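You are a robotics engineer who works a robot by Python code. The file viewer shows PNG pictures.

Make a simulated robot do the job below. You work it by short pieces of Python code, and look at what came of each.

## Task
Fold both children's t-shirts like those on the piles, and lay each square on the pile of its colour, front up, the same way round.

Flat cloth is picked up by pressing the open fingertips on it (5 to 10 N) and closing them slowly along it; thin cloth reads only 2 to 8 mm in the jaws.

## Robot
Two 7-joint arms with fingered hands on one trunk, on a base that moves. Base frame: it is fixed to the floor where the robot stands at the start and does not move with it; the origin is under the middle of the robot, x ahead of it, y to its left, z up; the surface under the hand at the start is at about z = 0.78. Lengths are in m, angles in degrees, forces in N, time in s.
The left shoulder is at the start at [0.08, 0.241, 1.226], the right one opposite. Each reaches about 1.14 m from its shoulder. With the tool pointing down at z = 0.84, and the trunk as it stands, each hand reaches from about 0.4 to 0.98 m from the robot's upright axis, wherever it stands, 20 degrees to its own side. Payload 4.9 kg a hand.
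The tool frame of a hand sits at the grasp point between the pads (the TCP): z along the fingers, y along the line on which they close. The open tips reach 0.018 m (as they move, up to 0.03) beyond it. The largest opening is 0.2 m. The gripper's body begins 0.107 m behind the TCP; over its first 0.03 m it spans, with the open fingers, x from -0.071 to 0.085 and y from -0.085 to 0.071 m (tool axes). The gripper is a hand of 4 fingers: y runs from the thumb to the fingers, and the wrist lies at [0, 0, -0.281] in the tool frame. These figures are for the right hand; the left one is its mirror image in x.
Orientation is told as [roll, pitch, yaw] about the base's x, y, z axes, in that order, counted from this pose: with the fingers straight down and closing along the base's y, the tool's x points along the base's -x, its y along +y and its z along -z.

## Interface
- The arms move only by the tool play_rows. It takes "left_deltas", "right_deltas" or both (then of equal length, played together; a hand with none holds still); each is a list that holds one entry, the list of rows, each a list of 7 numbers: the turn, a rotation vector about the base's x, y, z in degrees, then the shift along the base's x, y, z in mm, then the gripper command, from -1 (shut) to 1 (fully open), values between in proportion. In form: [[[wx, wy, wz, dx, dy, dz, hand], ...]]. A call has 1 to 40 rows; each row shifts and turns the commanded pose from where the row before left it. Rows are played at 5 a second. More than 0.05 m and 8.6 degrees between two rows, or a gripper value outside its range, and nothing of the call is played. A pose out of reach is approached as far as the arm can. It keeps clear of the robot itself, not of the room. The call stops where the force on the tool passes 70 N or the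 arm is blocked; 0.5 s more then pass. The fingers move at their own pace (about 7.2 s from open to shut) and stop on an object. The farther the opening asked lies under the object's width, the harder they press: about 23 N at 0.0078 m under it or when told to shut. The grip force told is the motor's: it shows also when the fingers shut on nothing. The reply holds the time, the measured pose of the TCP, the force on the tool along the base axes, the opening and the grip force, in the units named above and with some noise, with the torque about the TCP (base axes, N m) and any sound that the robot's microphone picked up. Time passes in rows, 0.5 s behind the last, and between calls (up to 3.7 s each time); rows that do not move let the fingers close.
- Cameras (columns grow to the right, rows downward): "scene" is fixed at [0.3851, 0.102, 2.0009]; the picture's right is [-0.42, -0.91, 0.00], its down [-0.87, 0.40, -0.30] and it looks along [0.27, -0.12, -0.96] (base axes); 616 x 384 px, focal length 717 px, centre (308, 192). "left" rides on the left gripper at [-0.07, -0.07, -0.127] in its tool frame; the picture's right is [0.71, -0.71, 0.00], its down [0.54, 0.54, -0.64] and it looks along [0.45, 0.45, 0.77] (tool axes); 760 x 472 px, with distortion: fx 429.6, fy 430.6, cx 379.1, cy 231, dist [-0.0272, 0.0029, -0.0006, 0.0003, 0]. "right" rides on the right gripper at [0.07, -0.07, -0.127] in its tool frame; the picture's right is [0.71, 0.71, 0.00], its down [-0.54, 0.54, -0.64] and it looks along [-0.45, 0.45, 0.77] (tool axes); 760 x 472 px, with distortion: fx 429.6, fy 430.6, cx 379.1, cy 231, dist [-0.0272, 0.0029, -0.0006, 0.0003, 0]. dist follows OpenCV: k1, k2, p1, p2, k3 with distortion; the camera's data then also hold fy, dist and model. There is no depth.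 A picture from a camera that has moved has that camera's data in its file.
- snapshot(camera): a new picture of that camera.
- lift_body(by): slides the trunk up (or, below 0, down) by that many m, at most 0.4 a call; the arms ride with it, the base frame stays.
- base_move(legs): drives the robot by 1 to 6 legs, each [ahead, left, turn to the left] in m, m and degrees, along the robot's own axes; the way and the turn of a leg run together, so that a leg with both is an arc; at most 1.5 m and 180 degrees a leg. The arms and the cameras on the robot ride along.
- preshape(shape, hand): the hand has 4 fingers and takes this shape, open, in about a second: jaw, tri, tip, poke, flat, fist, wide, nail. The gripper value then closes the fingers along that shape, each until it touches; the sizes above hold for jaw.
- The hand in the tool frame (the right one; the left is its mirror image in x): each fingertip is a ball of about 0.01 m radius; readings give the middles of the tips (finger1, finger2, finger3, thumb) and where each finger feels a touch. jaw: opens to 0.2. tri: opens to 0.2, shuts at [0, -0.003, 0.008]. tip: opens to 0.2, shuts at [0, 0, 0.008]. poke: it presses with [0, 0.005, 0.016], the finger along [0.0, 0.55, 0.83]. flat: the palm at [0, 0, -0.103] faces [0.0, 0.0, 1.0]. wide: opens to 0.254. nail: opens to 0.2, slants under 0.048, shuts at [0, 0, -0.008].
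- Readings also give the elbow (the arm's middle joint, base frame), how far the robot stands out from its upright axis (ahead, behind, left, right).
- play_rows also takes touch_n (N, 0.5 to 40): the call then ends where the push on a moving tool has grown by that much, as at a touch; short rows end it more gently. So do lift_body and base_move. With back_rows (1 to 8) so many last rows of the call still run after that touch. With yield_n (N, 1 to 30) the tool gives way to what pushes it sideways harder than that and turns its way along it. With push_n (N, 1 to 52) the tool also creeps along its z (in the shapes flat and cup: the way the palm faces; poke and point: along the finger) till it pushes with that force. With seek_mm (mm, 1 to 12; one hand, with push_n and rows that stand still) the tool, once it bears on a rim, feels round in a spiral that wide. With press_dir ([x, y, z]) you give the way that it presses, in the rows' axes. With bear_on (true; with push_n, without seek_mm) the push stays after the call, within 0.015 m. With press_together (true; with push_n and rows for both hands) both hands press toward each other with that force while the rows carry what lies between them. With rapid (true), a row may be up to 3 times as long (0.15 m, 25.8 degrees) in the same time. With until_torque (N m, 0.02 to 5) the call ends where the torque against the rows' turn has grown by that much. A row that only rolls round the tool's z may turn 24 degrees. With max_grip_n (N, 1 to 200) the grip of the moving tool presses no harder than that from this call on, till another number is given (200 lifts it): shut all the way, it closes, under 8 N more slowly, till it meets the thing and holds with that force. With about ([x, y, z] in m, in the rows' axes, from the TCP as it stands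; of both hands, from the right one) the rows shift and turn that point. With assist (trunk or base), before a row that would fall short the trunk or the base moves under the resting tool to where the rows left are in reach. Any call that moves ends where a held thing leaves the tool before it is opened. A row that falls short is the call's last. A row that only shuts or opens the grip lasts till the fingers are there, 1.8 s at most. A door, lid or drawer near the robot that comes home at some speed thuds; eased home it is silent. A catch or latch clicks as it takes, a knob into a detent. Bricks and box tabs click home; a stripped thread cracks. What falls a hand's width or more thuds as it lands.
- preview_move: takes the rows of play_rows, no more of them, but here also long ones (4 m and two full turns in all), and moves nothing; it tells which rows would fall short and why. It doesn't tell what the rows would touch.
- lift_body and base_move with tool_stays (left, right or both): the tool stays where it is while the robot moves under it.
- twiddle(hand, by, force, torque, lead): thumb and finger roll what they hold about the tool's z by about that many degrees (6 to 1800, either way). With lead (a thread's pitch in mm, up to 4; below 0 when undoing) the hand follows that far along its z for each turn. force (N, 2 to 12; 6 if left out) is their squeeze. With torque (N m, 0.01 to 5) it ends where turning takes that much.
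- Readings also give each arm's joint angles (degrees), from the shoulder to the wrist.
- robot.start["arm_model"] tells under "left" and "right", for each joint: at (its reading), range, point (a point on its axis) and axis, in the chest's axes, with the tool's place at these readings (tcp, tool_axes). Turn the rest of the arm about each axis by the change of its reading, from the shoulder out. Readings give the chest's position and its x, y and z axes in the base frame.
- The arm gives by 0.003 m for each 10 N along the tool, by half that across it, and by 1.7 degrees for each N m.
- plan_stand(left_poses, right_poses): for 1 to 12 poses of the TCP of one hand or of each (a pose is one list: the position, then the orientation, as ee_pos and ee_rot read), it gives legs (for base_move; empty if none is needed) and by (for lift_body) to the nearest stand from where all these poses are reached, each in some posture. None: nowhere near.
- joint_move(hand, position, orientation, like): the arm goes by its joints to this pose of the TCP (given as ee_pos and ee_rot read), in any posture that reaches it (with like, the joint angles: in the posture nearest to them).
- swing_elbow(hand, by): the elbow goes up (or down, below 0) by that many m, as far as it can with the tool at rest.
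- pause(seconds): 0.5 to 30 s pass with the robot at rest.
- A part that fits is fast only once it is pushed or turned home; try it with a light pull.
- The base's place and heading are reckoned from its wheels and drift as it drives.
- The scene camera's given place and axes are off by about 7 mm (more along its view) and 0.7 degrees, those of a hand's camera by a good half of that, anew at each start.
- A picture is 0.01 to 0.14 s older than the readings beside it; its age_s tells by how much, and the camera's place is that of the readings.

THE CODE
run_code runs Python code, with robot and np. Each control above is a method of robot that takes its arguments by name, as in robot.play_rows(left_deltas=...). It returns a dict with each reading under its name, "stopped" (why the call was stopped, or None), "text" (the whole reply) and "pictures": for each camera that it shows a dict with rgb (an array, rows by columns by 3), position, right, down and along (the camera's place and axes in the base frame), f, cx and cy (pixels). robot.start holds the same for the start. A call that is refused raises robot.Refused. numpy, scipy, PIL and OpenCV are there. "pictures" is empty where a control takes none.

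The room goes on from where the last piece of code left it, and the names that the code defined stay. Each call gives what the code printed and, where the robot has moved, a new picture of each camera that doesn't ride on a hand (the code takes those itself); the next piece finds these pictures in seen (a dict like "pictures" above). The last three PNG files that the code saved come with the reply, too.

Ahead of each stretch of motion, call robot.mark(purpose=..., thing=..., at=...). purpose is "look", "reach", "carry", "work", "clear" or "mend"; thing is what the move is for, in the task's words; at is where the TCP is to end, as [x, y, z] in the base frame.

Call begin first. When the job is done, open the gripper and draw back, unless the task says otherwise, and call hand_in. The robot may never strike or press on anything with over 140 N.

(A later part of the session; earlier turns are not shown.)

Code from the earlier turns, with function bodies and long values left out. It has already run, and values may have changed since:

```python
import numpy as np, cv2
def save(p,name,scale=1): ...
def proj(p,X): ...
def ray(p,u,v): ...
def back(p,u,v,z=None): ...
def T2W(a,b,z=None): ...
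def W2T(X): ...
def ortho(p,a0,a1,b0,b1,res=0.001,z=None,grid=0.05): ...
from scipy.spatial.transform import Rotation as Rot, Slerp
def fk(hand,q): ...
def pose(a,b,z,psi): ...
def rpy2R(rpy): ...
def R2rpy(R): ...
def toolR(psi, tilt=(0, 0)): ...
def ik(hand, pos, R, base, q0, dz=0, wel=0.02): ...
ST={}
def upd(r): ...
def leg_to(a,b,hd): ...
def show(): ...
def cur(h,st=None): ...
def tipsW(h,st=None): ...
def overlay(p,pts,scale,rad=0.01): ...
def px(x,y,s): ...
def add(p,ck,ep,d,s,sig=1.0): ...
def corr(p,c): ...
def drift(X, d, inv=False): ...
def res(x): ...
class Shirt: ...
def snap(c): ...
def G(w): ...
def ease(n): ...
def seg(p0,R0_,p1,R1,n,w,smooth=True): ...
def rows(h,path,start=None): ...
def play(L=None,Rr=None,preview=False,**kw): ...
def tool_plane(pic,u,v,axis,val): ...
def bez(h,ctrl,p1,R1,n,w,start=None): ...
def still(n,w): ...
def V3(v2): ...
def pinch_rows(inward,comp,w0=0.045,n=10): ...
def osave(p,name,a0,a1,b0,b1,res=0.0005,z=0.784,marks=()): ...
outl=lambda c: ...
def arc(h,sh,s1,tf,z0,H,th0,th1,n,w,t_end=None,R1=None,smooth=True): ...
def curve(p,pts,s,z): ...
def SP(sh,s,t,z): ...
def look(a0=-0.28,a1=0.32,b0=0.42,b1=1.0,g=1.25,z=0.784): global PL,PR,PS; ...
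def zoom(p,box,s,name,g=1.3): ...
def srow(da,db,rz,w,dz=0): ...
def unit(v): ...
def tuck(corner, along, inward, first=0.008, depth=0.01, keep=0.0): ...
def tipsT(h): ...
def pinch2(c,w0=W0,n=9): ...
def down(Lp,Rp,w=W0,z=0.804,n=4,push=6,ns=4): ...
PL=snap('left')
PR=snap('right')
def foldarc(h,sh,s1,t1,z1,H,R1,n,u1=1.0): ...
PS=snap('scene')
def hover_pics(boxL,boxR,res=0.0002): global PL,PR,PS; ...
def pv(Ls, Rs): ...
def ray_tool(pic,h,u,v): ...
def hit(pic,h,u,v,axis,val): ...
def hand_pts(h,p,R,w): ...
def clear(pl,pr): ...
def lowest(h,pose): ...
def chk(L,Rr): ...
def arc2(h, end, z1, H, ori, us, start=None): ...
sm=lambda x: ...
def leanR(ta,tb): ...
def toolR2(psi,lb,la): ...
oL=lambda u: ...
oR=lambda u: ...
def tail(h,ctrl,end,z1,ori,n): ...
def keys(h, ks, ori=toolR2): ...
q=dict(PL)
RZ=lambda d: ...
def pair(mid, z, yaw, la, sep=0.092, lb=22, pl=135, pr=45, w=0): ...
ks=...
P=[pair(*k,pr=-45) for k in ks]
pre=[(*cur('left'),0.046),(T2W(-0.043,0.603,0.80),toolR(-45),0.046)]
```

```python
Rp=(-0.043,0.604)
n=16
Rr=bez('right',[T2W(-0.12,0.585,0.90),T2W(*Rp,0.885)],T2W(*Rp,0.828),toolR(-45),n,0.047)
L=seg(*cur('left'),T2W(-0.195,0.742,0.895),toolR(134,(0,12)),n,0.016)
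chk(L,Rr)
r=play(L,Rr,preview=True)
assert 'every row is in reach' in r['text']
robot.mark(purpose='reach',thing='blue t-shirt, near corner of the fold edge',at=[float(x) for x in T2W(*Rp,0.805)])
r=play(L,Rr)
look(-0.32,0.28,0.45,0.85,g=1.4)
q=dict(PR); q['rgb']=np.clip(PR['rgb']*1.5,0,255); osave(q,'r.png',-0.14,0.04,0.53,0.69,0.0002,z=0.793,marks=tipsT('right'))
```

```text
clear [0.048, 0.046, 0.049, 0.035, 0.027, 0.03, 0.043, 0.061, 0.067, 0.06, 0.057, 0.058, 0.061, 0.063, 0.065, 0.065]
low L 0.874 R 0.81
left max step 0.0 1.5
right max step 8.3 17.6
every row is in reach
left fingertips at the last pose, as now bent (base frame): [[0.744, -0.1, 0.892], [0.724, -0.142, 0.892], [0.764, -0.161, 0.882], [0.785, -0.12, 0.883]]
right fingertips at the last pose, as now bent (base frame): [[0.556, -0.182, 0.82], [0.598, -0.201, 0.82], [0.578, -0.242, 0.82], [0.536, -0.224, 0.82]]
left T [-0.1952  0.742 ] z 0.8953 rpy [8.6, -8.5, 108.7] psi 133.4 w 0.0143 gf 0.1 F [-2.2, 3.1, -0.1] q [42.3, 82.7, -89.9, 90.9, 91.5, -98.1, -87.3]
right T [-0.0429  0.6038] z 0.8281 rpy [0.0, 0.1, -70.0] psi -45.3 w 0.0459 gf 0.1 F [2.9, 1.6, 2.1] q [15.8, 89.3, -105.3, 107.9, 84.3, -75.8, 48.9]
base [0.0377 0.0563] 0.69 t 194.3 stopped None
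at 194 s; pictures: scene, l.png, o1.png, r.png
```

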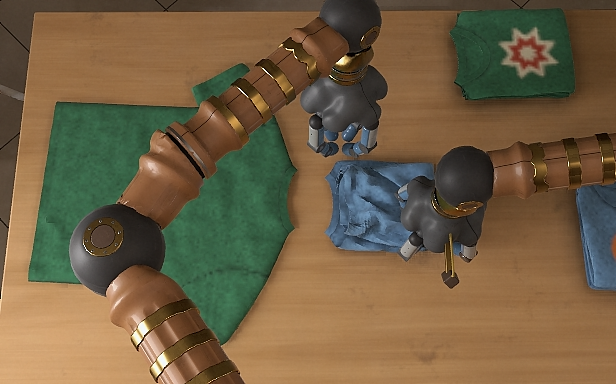

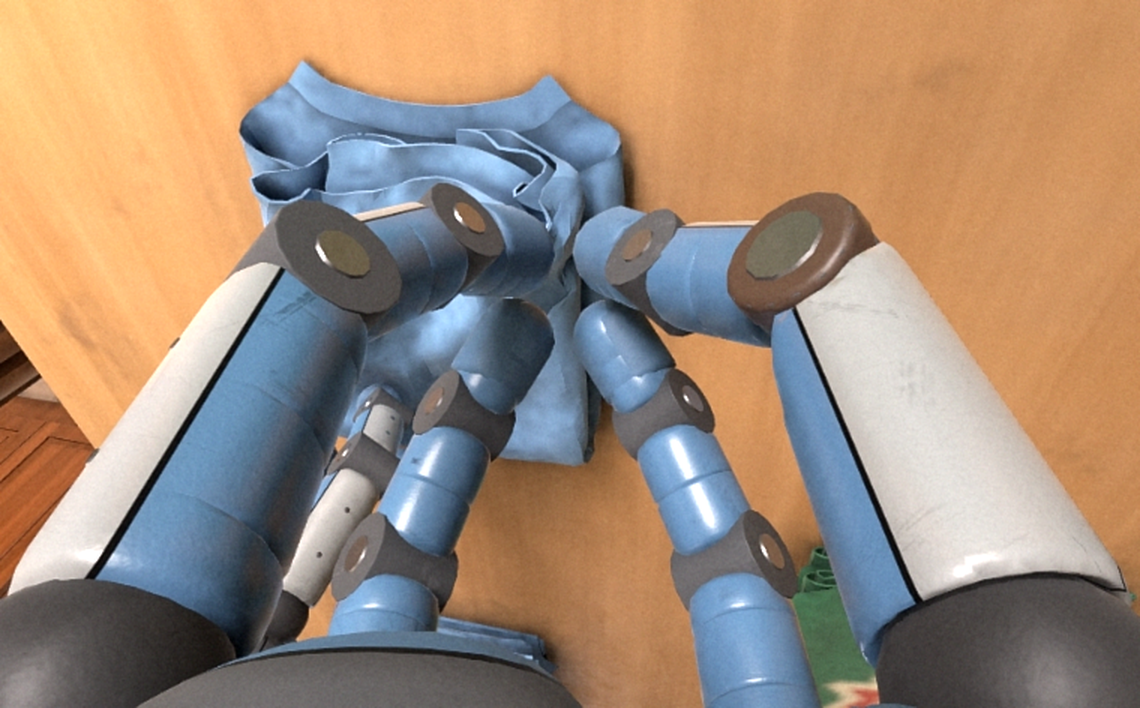

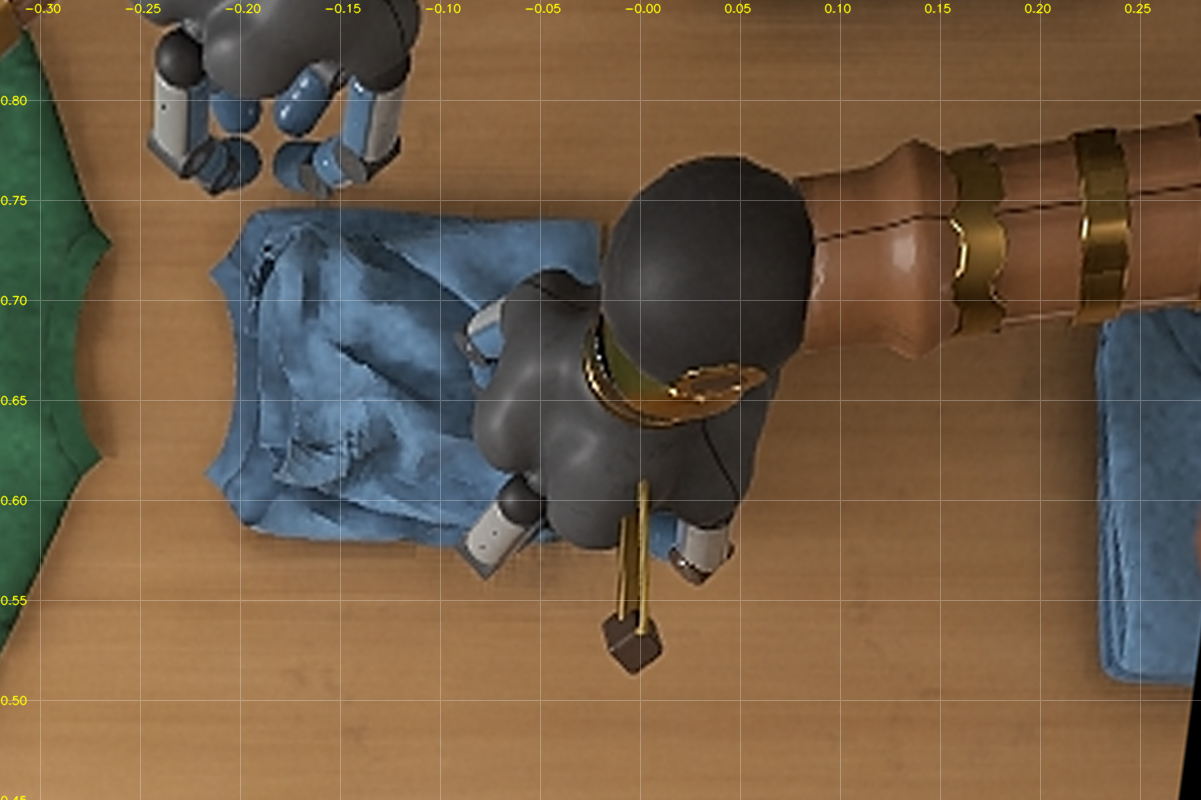

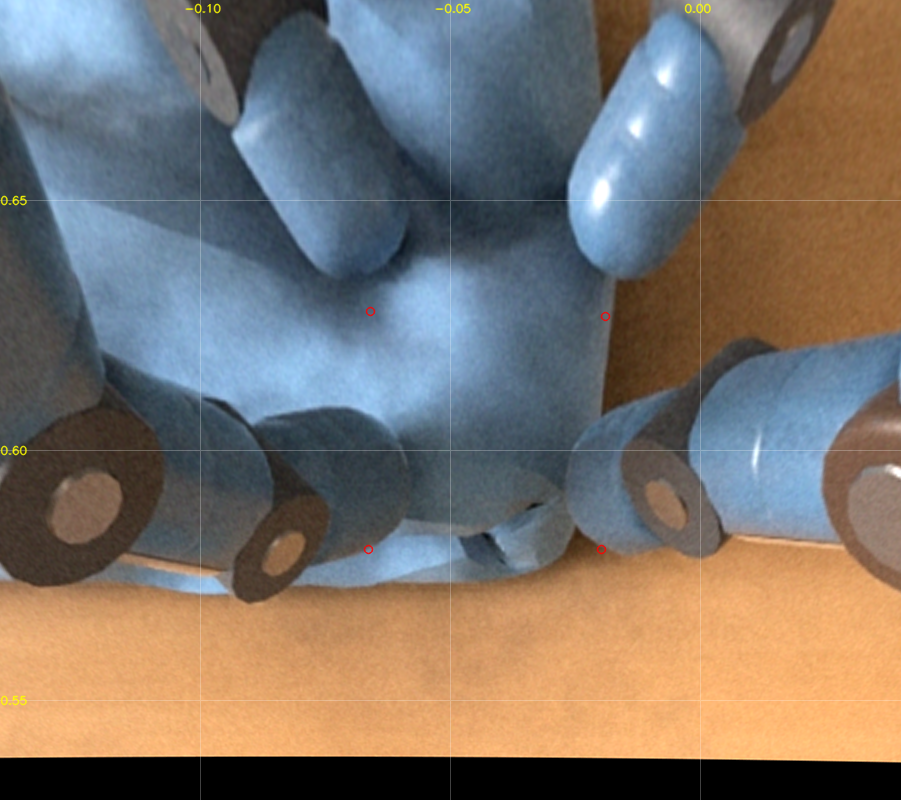

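```python
down(None,(-0.0455,0.6025),w=0.047,z=0.813,n=2)
r=upd(robot.play_rows(right_deltas=[still(5,0.047)+pinch2((-0.008,0.005),0.047,9)],push_n=8)); show()
print(ST['right_fingertips'])
look(-0.32,0.28,0.45,0.85,g=1.4)
```

```text
left T [-0.1962  0.742 ] z 0.8951 rpy [8.6, -8.5, 108.7] psi 133.4 w 0.0143 gf 0.0 F [-1.1, 1.5, -0.9] q [42.4, 82.7, -89.9, 90.9, 91.4, -98.1, -87.4]
right T [-0.046   0.6026] z 0.8135 rpy [0.0, 0.1, -69.9] psi -45.2 w 0.0459 gf 0.1 F [2.7, 1.7, 1.7] q [15.2, 88.1, -106.2, 107.2, 83.0, -75.3, 49.1]
base [0.0377 0.0563] 0.69 t 195.1 stopped None
left T [-0.1961  0.7418] z 0.8953 rpy [8.6, -8.5, 108.7] psi 133.4 w 0.0143 gf 0.1 F [-1.3, 1.4, -1.1] q [42.4, 82.7, -89.9, 90.9, 91.4, -98.1, -87.5]
right T [-0.0536  0.6068] z 0.8011 rpy [0.0, 0.0, -69.9] psi -45.2 w 0.028 gf 22.9 F [0.2, -2.0, 8.3] q [14.1, 86.7, -106.5, 105.2, 82.1, -75.2, 48.5]
base [0.0377 0.0563] 0.69 t 201.2 stopped None
[[0.0143, -0.0014, 0.0036], [0.0005, 0.0151, 0.0038], [-0.0156, -0.0011, 0.0036], [-0.0003, -0.0162, 0.0048]]
at 201 s; pictures: scene, l.png, r.png, o1.png
```

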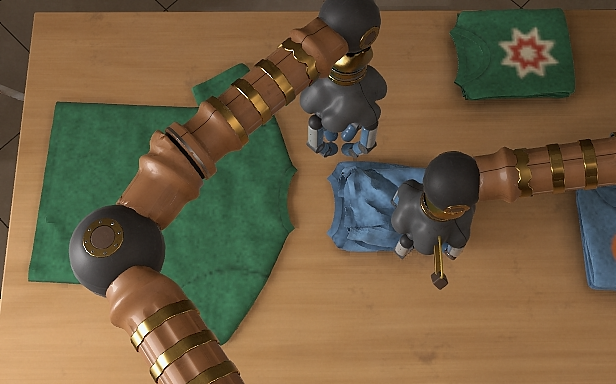

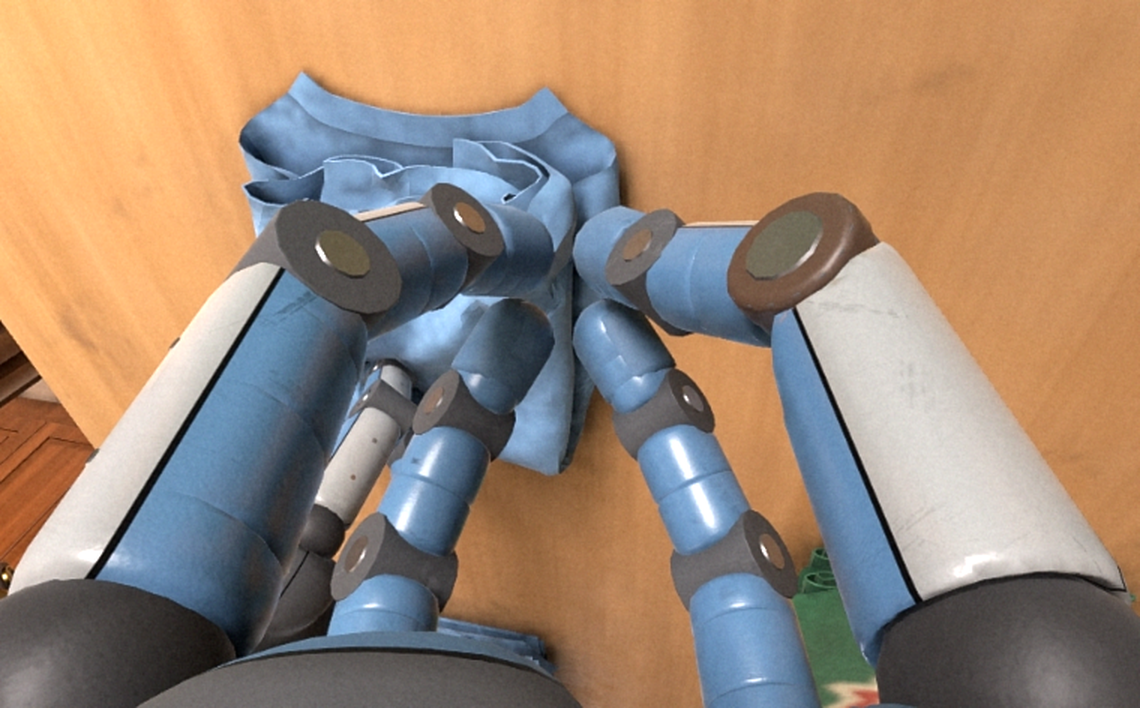

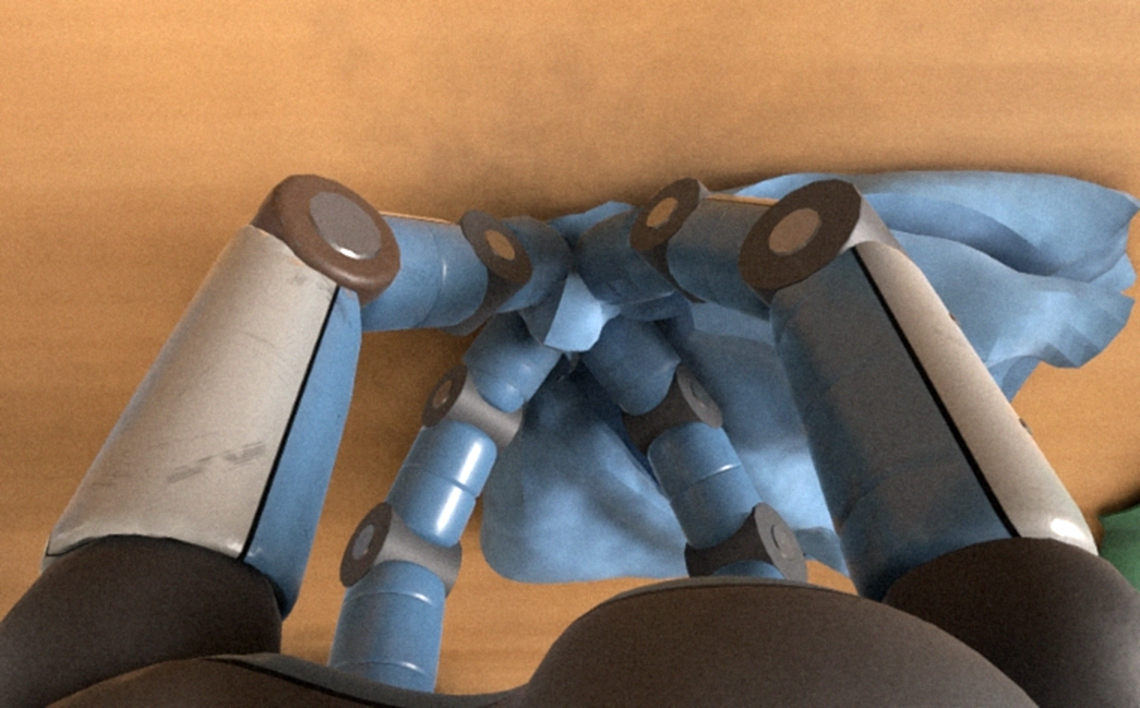

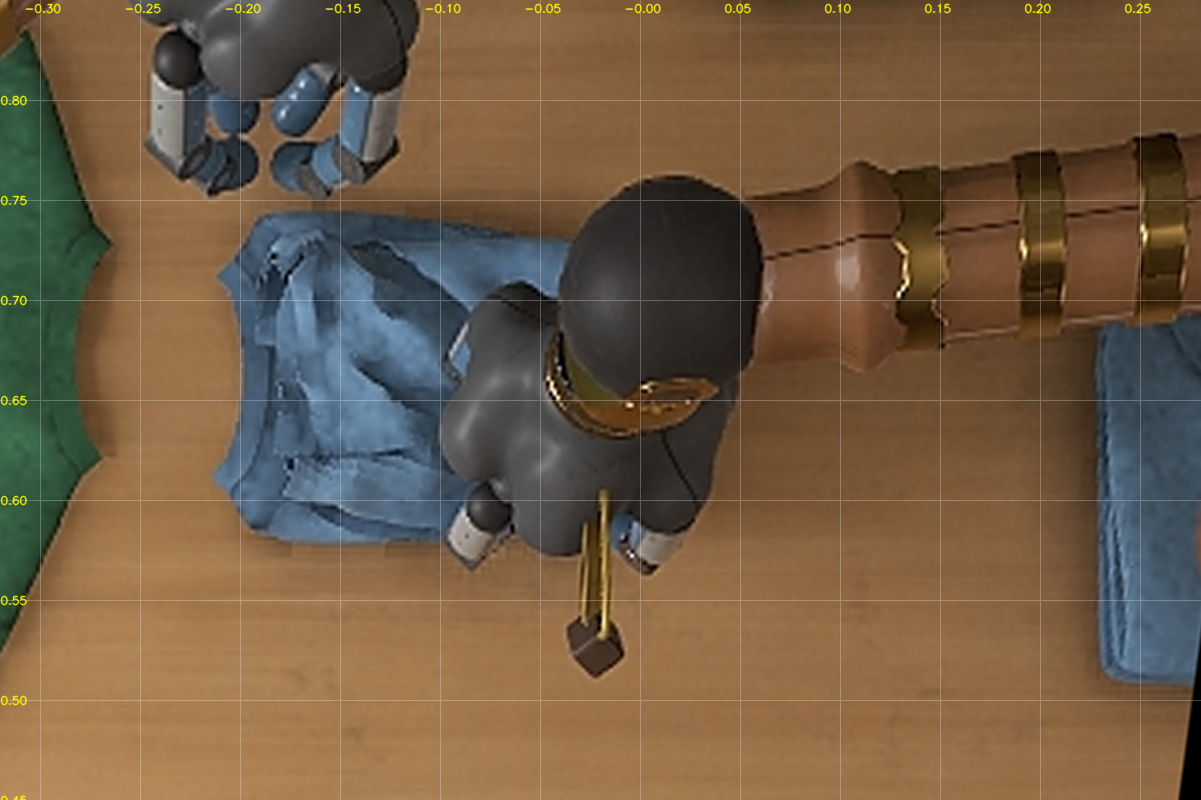

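```python
def tri(p1,uv1,p2,uv2):
    o1,o2=np.array(p1['position']),np.array(p2['position']); d1,d2=ray(p1,*uv1),ray(p2,*uv2)
    t=np.linalg.lstsq(np.c_[d1,-d2],o2-o1,rcond=None)[0]; X=(o1+t[0]*d1+o2+t[1]*d2)/2
    return np.r_[W2T(X),X[2]].round(4),round(float(np.linalg.norm(o1+t[0]*d1-o2-t[1]*d2)),4)
sp=lambda a,b,z=0.784: proj(PS,T2W(a,b,z))
for uvl,ab in [((455,140),(-0.192,0.679)),((550,175),(-0.172,0.732)),((505,198),(-0.184,0.721)),((325,160),(-0.178,0.618)),((547,88),(-0.2115,0.712)),((303,72),(-0.2135,0.611)),((382,176),(-0.178,0.645))]:
    print(tri(PL,np.array(uvl)/1.5,PS,sp(*ab)))
zoom(PL,(150,30,450,330),4,'l2.png',1.4)
osave(PS,'o1.png',-0.24,0.0,0.55,0.78,0.0002)
```

```text
(array([-0.1944,  0.6767,  0.7873]), 0.0052)
(array([-0.1808,  0.7213,  0.7974]), 0.0193)
(array([-0.1883,  0.7069,  0.8208]), 0.0055)
(array([-0.1812,  0.6159,  0.7867]), 0.0066)
(array([-0.2134,  0.7128,  0.7778]), 0.0047)
(array([-0.2158,  0.6113,  0.7793]), 0.0052)
(array([-0.1795,  0.6426,  0.7905]), 0.0025)
at 201 s; pictures: l2.png, o1.png
```

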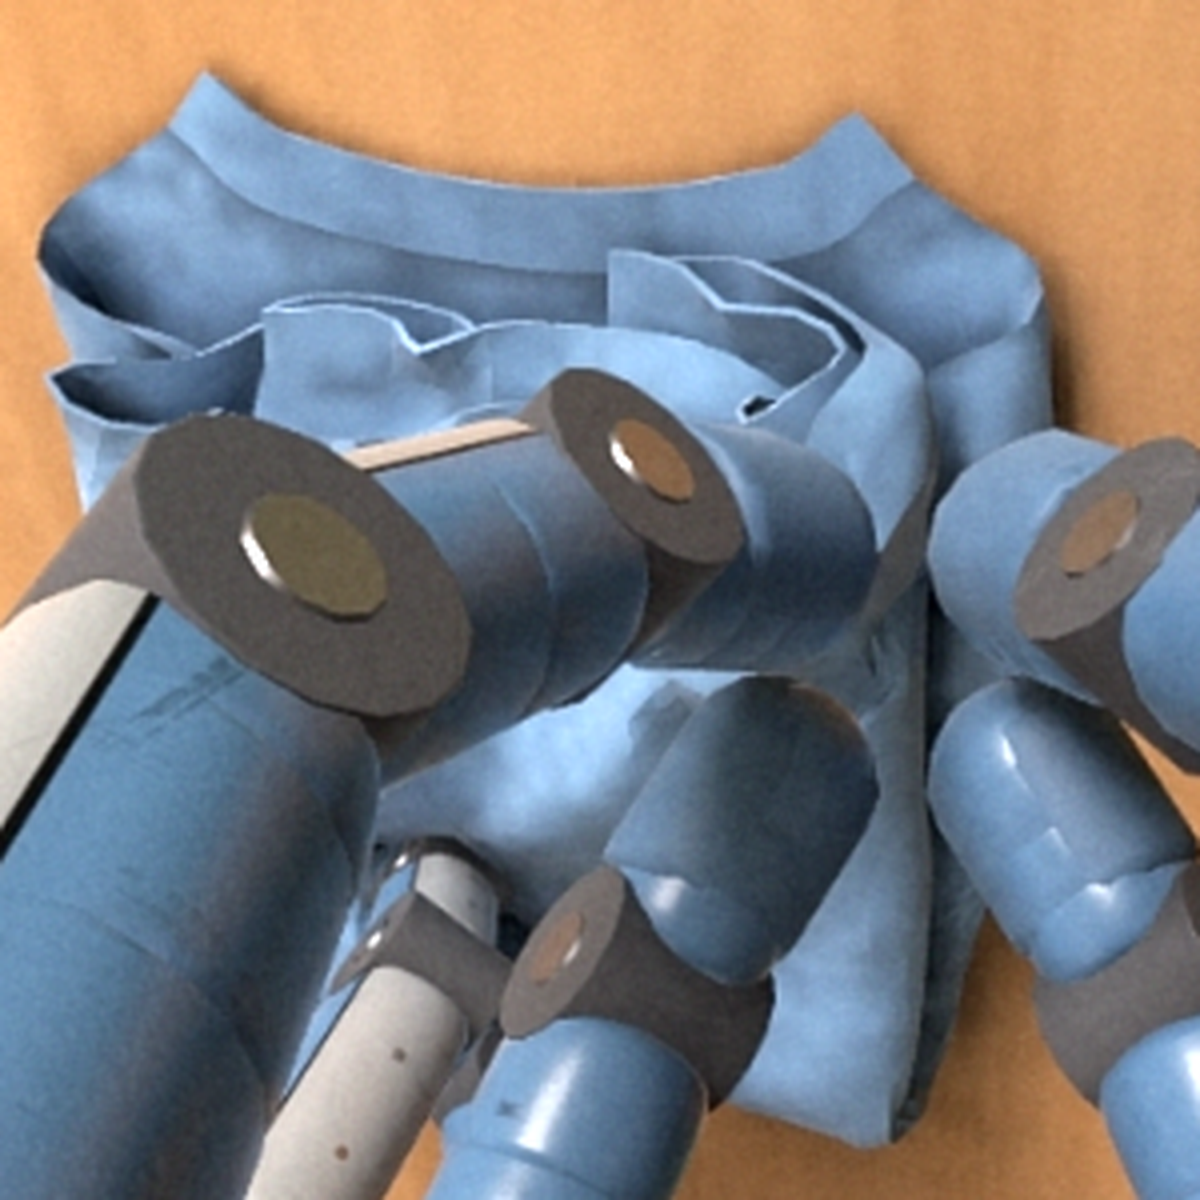

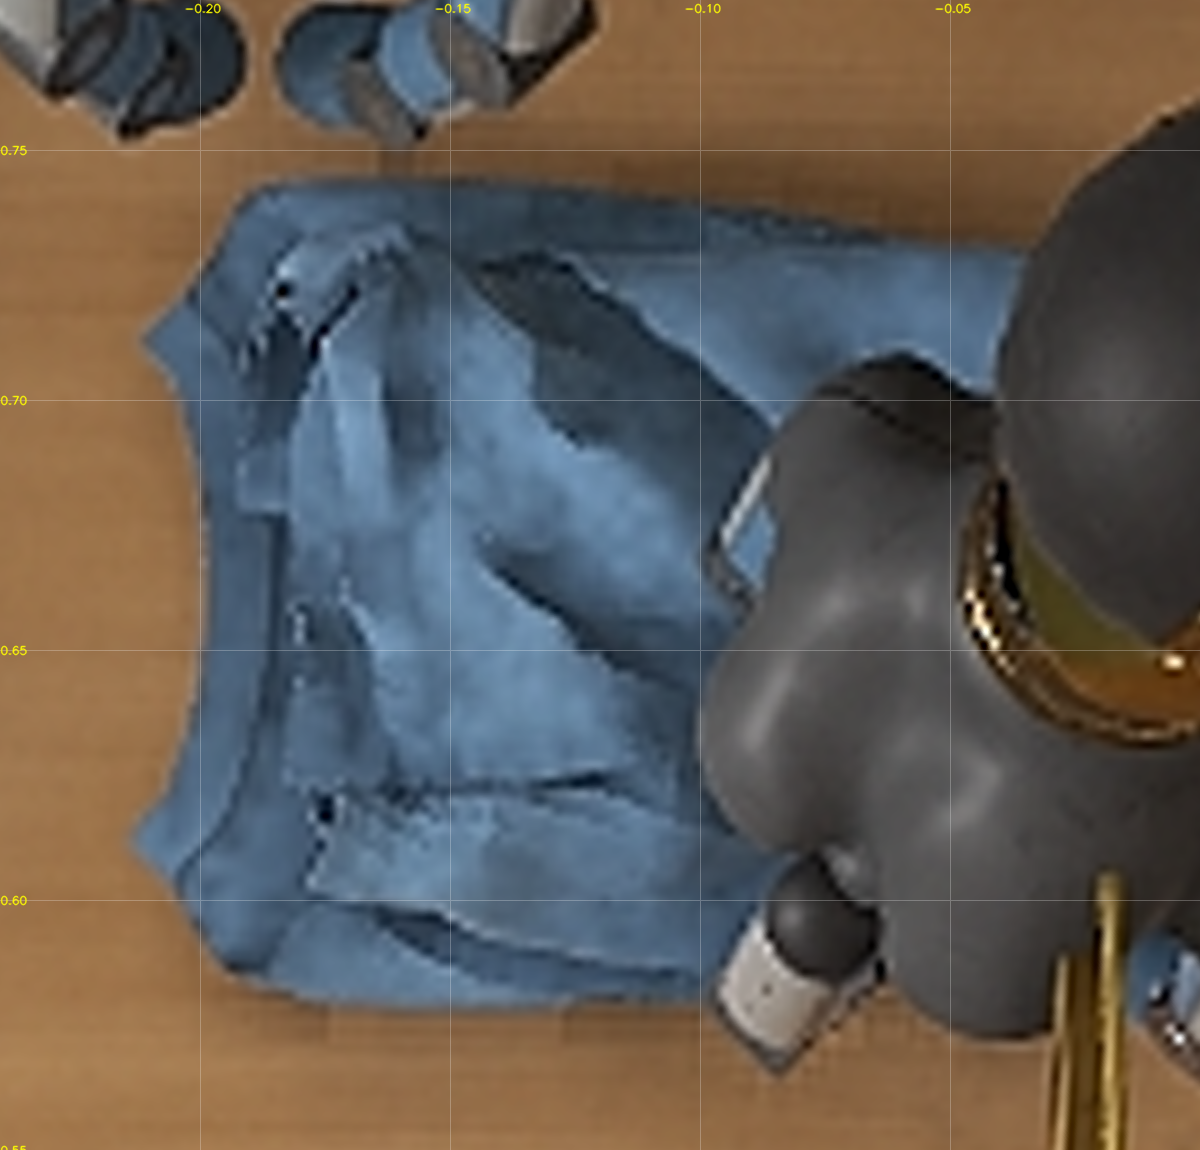

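```python
L=keys('left',[(0,-0.196,0.742,0.895,134,12,0,0.016),(4,-0.165,0.695,0.875,134,8,0,0.016),(8,-0.148,0.676,0.823,134,6,0,0.016),(11,-0.168,0.708,0.818,134,6,0,0.016),(14,-0.190,0.738,0.813,134,6,0,0.016),
   (17,-0.195,0.750,0.858,134,6,0,0.030),(21,-0.110,0.735,0.880,133,3,0,0.047),(24,-0.052,0.716,0.860,132,0,0,0.047),(27,-0.044,0.710,0.830,131,0,0,0.047)])
p0=W2T(cur('right')[0])
Rr=keys('right',[(0,*p0,0.801,-45.2,0,0,0),(3,*p0,0.807,-45.2,-14,0,0),(8,p0[0],p0[1],0.813,-45.2,-37,0,0),(27,p0[0],p0[1],0.813,-45.2,-37,0,0)])
chk(L,[(p,R,0.02) for p,R,w in Rr])
r=play(L,Rr,preview=True)
```

```text
clear [0.05, 0.039, 0.031, 0.025, 0.018, 0.007, -0.004, -0.005, 0.002, 0.018, 0.033, 0.047, 0.061, 0.07, 0.075, 0.079, 0.083, 0.079, 0.069, 0.062, 0.06, 0.055, 0.038, 0.028, 0.022, 0.017, 0.014]
low L 0.794 R 0.784
left max step 1.3 28.8
right max step 6.1 2.1
every row is in reach
left fingertips at the last pose, as now bent (base frame): [[0.658, -0.24, 0.821], [0.646, -0.262, 0.822], [0.668, -0.273, 0.822], [0.681, -0.252, 0.821]]
right fingertips at the last pose, as now bent (base frame): [[0.572, -0.192, 0.8], [0.588, -0.199, 0.814], [0.579, -0.219, 0.813], [0.563, -0.211, 0.8]]
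at 201 s; pictures: scene
```

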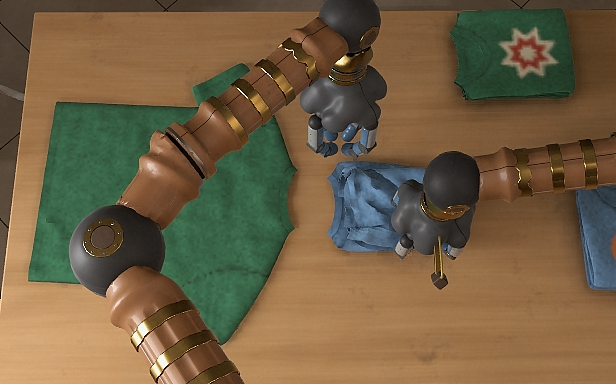

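```python
L=keys('left',[(0,-0.196,0.742,0.895,134,12,0,0.016),(4,-0.168,0.697,0.875,134,13,-10,0.016),(8,-0.151,0.678,0.827,134,13,-18,0.016),(11,-0.170,0.708,0.821,134,10,-12,0.016),(14,-0.190,0.738,0.814,134,6,-4,0.016),
   (17,-0.195,0.750,0.858,134,6,0,0.030),(21,-0.110,0.735,0.880,133,3,0,0.047),(24,-0.052,0.718,0.860,132,0,0,0.047),(27,-0.044,0.712,0.830,131,0,0,0.047)])
chk(L,[(p,R,0.02) for p,R,w in Rr])
assert min(clear(x,(p,R,0.02)) for x,(p,R,w) in zip(L,Rr))>0.008
robot.mark(purpose='work',thing='blue t-shirt, smooth the hem corner',at=[float(x) for x in L[13][0]])
r=play(L[:17],Rr[:17])
robot.mark(purpose='reach',thing='blue t-shirt, far corner of the fold edge',at=[float(x) for x in T2W(-0.044,0.708,0.805)])
look(-0.32,0.28,0.45,0.85,g=1.4)
Lrest,Rrest=L[17:],Rr[17:]
```

```text
clear [0.055, 0.048, 0.043, 0.041, 0.035, 0.026, 0.02, 0.017, 0.021, 0.032, 0.043, 0.053, 0.064, 0.072, 0.076, 0.08, 0.083, 0.078, 0.069, 0.062, 0.06, 0.056, 0.039, 0.03, 0.024, 0.019, 0.016]
low L 0.794 R 0.784
left max step 3.4 28.8
right max step 6.1 2.1
left T [-0.1943  0.7501] z 0.8579 rpy [4.2, -3.9, 109.3] psi 134.0 w 0.028 gf 0.1 F [-3.2, 0.4, -2.2] q [44.3, 80.3, -91.8, 94.6, 84.6, -92.4, -85.9]
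right T [-0.0546  0.6071] z 0.8098 rpy [27.7, -24.8, -75.9] psi -51.2 w 0.0269 gf 22.8 F [2.0, 1.1, -1.3] q [6.5, 90.2, -118.3, 122.7, 42.8, -87.5, 82.5]
base [0.0377 0.0563] 0.69 t 205.1 stopped None
at 206 s; pictures: scene, l.png, r.png, o1.png
```

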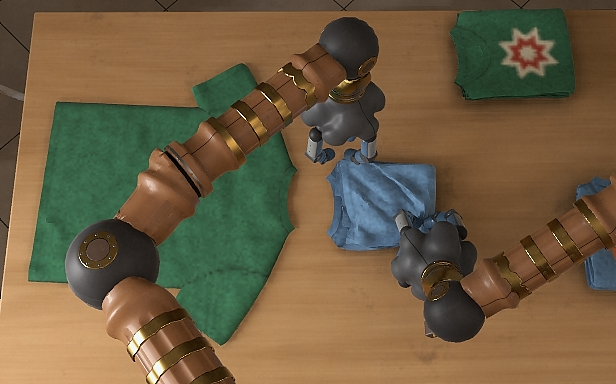

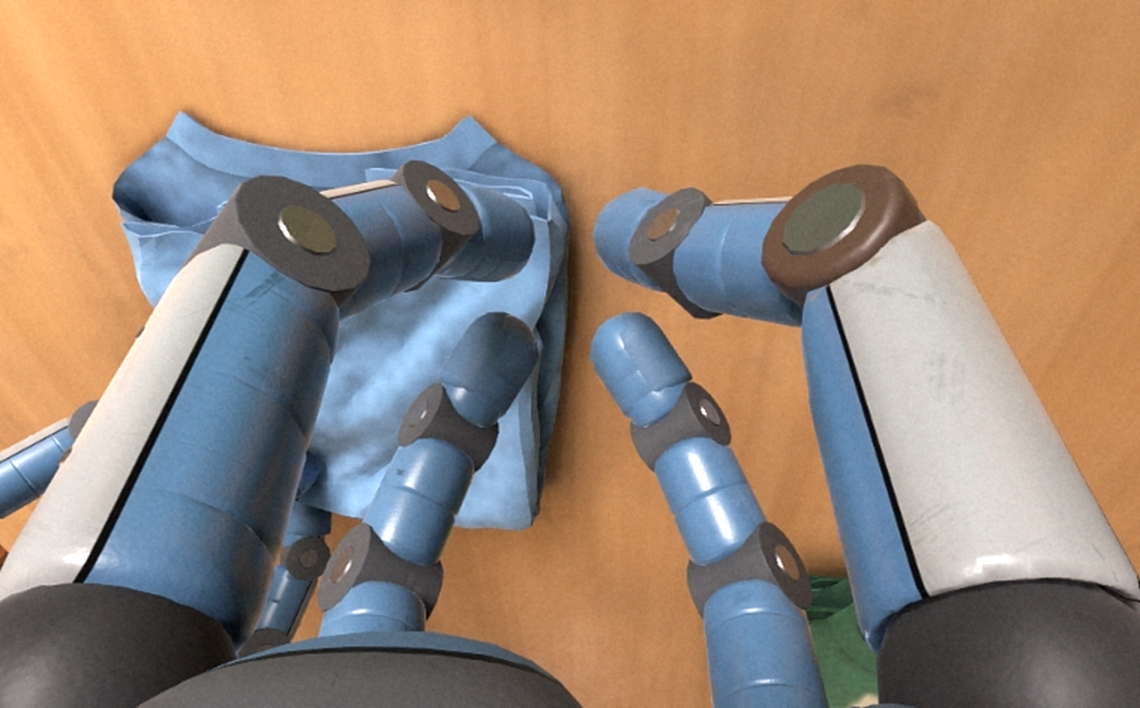

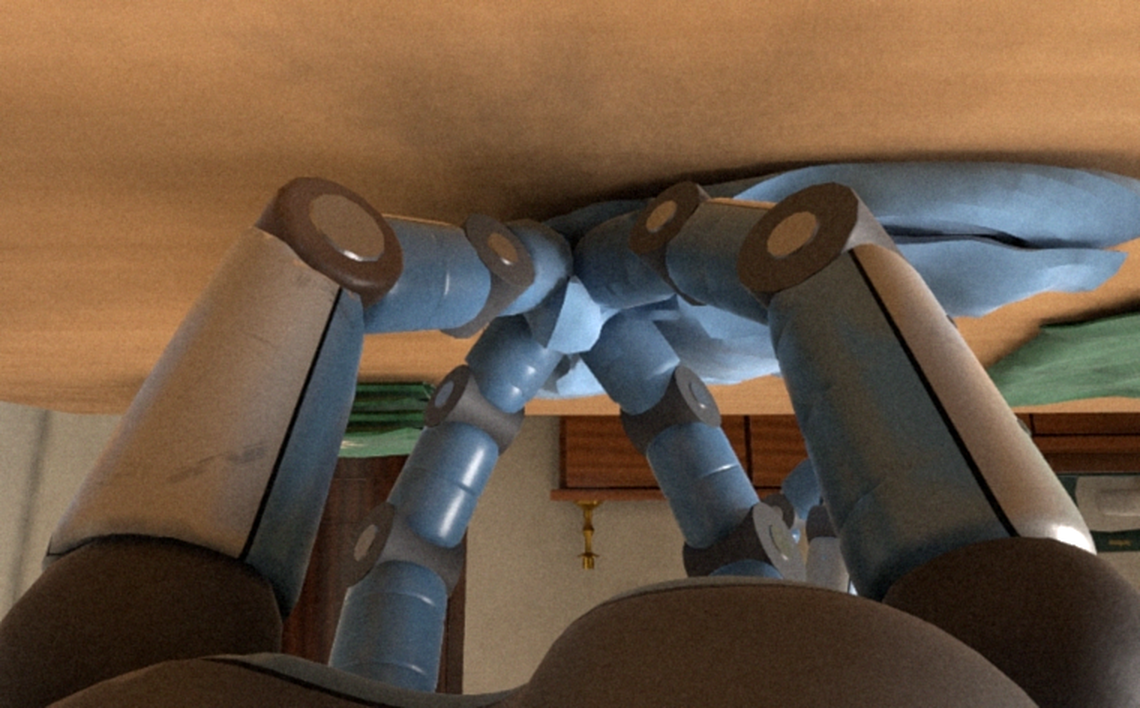

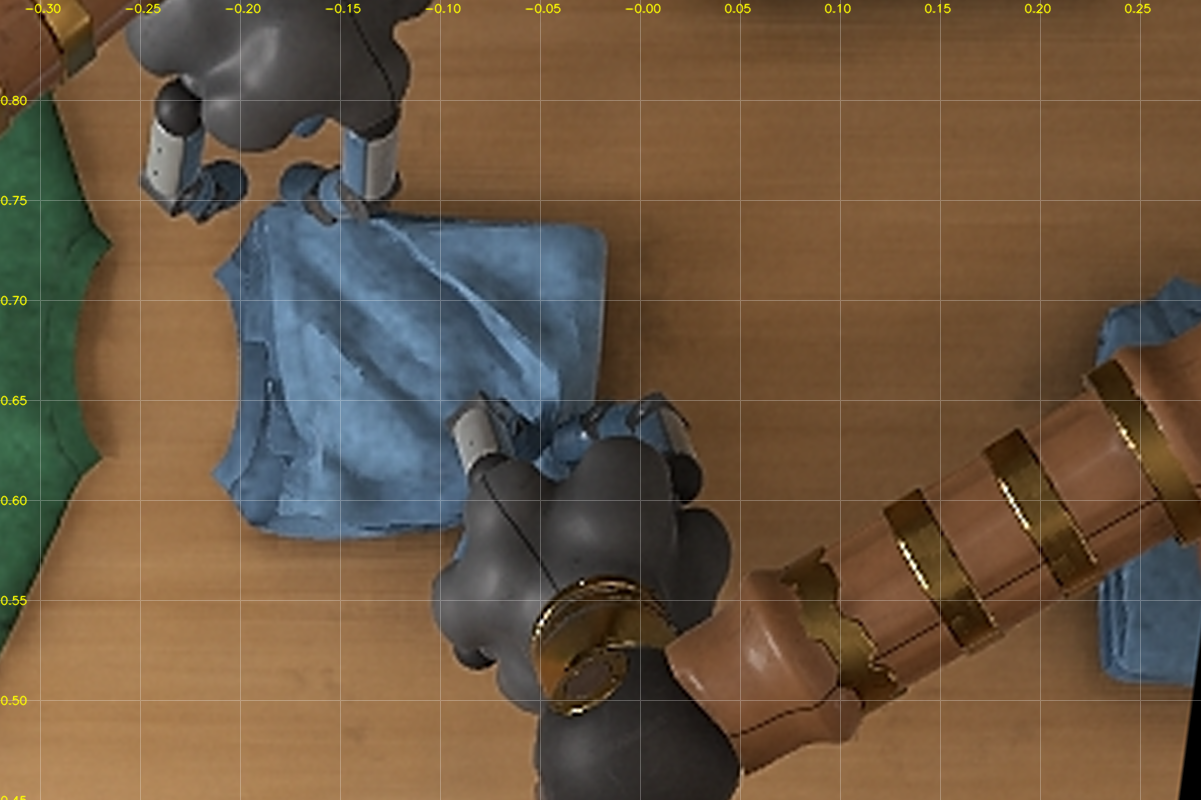

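```python
L=keys('left',[(0,-0.1943,0.750,0.858,134,6,0,0.04),(4,-0.115,0.735,0.878,134,3,0,0.047),(7,-0.054,0.716,0.860,134,0,0,0.047),(10,-0.044,0.710,0.828,134,0,0,0.047)])
chk(L,None)
r=play(L,None)
look(-0.32,0.28,0.45,0.85,g=1.4)
q=dict(PL); q['rgb']=np.clip(PL['rgb']*1.4,0,255); osave(q,'l.png',-0.13,0.05,0.62,0.78,0.0002,z=0.795,marks=tipsT('left'))
```

```text
clear [0.071, 0.065, 0.06, 0.058, 0.056, 0.038, 0.028, 0.022, 0.017, 0.014]
low L 0.81 R 0.783
left max step 1.3 25.7
left T [-0.0439  0.7095] z 0.8277 rpy [-0.1, 0.0, 109.5] psi 134.2 w 0.0451 gf 0.2 F [-1.6, 0.0, 3.1] q [33.8, 77.1, -94.1, 102.7, 76.3, -88.7, -67.0]
right T [-0.0545  0.6072] z 0.8098 rpy [27.7, -24.8, -75.9] psi -51.2 w 0.0269 gf 23.5 F [2.2, 0.6, -1.0] q [6.4, 90.1, -118.3, 122.6, 42.8, -87.5, 82.5]
base [0.0377 0.0563] 0.69 t 208.3 stopped None
at 208 s; pictures: scene, r.png, o1.png, l.png
```

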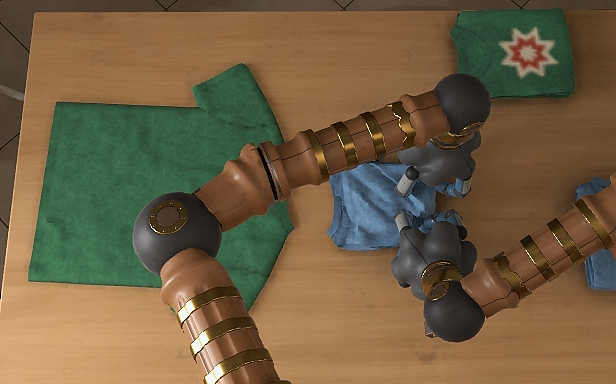

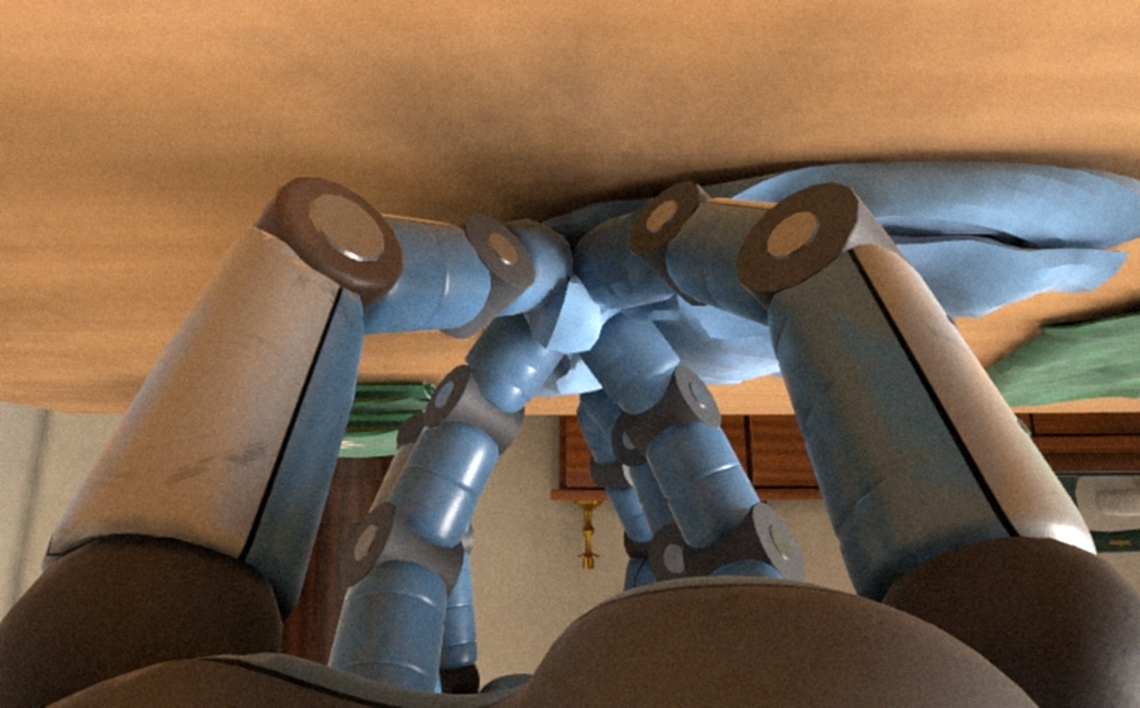

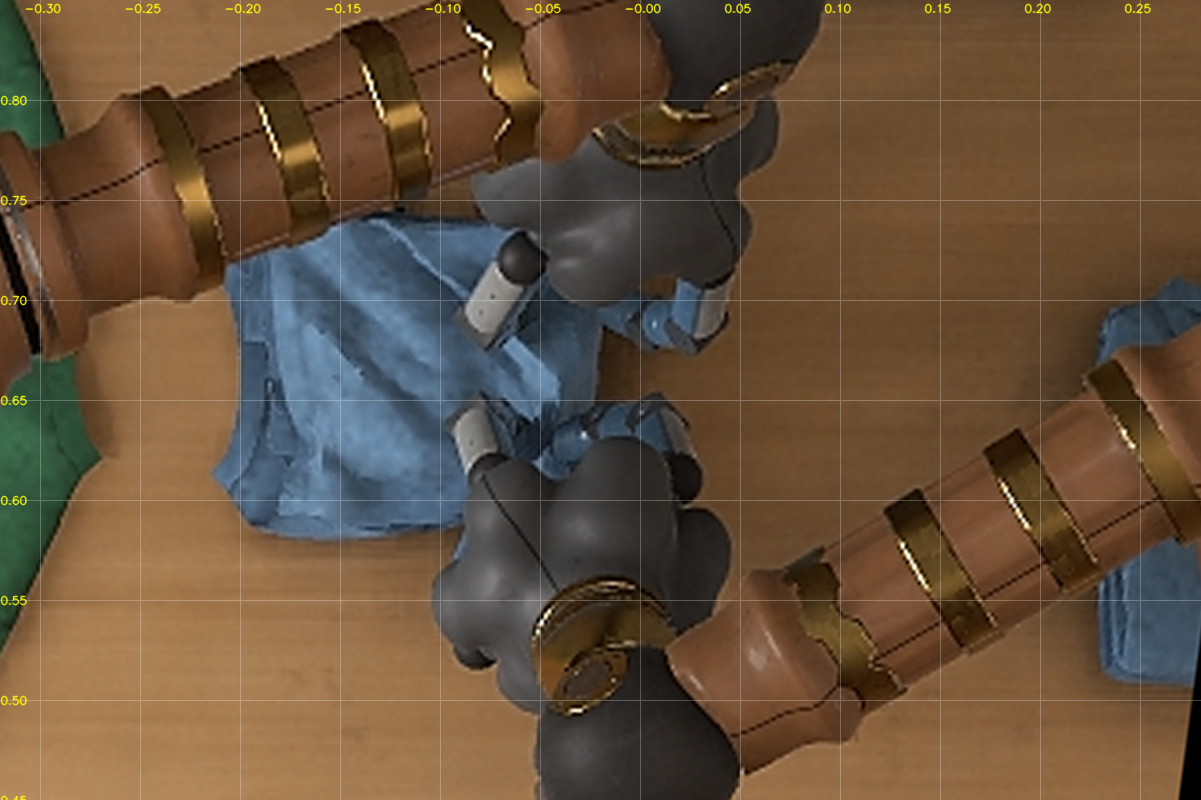

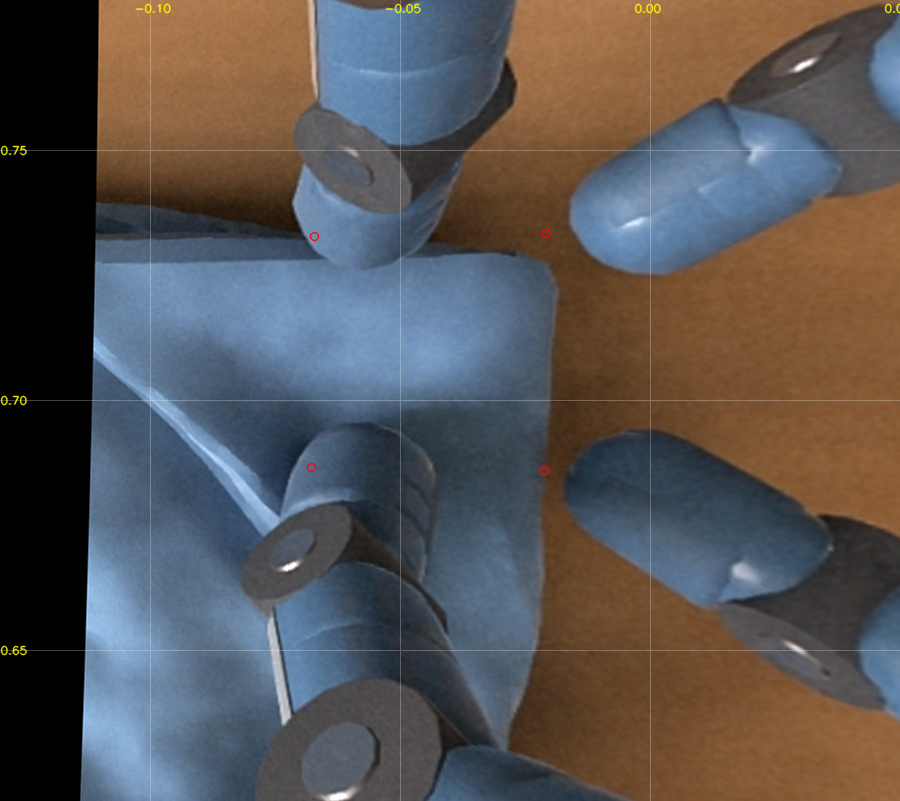

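```python
print(clear((T2W(-0.045,0.7075,0.805),toolR(134),0.047),(*cur('right'),0.02)),clear((T2W(-0.053,0.7045,0.80),toolR(134),0.02),(*cur('right'),0.02)))
down((-0.045,0.7075),None,w=0.047,z=0.812,n=2)
r=upd(robot.play_rows(left_deltas=[still(5,0.047)+pinch2((-0.008,-0.003),0.047,9)],push_n=8)); show()
print(ST['left_fingertips'])
look(-0.32,0.28,0.45,0.85,g=1.4)
```

```text
0.011304354145269497 0.013385701932729126
left T [-0.0454  0.708 ] z 0.8124 rpy [0.0, 0.0, 109.5] psi 134.2 w 0.0451 gf 0.1 F [-1.4, 0.8, 1.6] q [34.1, 76.0, -95.1, 102.4, 75.0, -87.9, -67.2]
right T [-0.0545  0.6071] z 0.8098 rpy [27.7, -24.8, -75.9] psi -51.2 w 0.0269 gf 23.5 F [2.2, 0.6, -1.2] q [6.4, 90.1, -118.3, 122.6, 42.8, -87.5, 82.5]
base [0.0377 0.0563] 0.69 t 209.2 stopped None
left T [-0.0528  0.7051] z 0.8016 rpy [0.0, 0.1, 109.6] psi 134.3 w 0.0314 gf 22.9 F [-3.5, -4.7, 7.4] q [35.2, 75.1, -95.9, 102.7, 74.0, -87.3, -67.8]
right T [-0.0544  0.6073] z 0.8097 rpy [27.7, -24.8, -75.9] psi -51.2 w 0.0269 gf 23.0 F [3.6, 0.1, -1.5] q [6.4, 90.1, -118.3, 122.5, 42.8, -87.4, 82.4]
base [0.0377 0.0563] 0.69 t 214.8 stopped None
[[-0.016, 0.0003, 0.0016], [0.0003, 0.0148, 0.0027], [0.0131, -0.0001, 0.0012], [0.0013, -0.0161, 0.0033]]
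at 215 s; pictures: scene, l.png, r.png, o1.png
```

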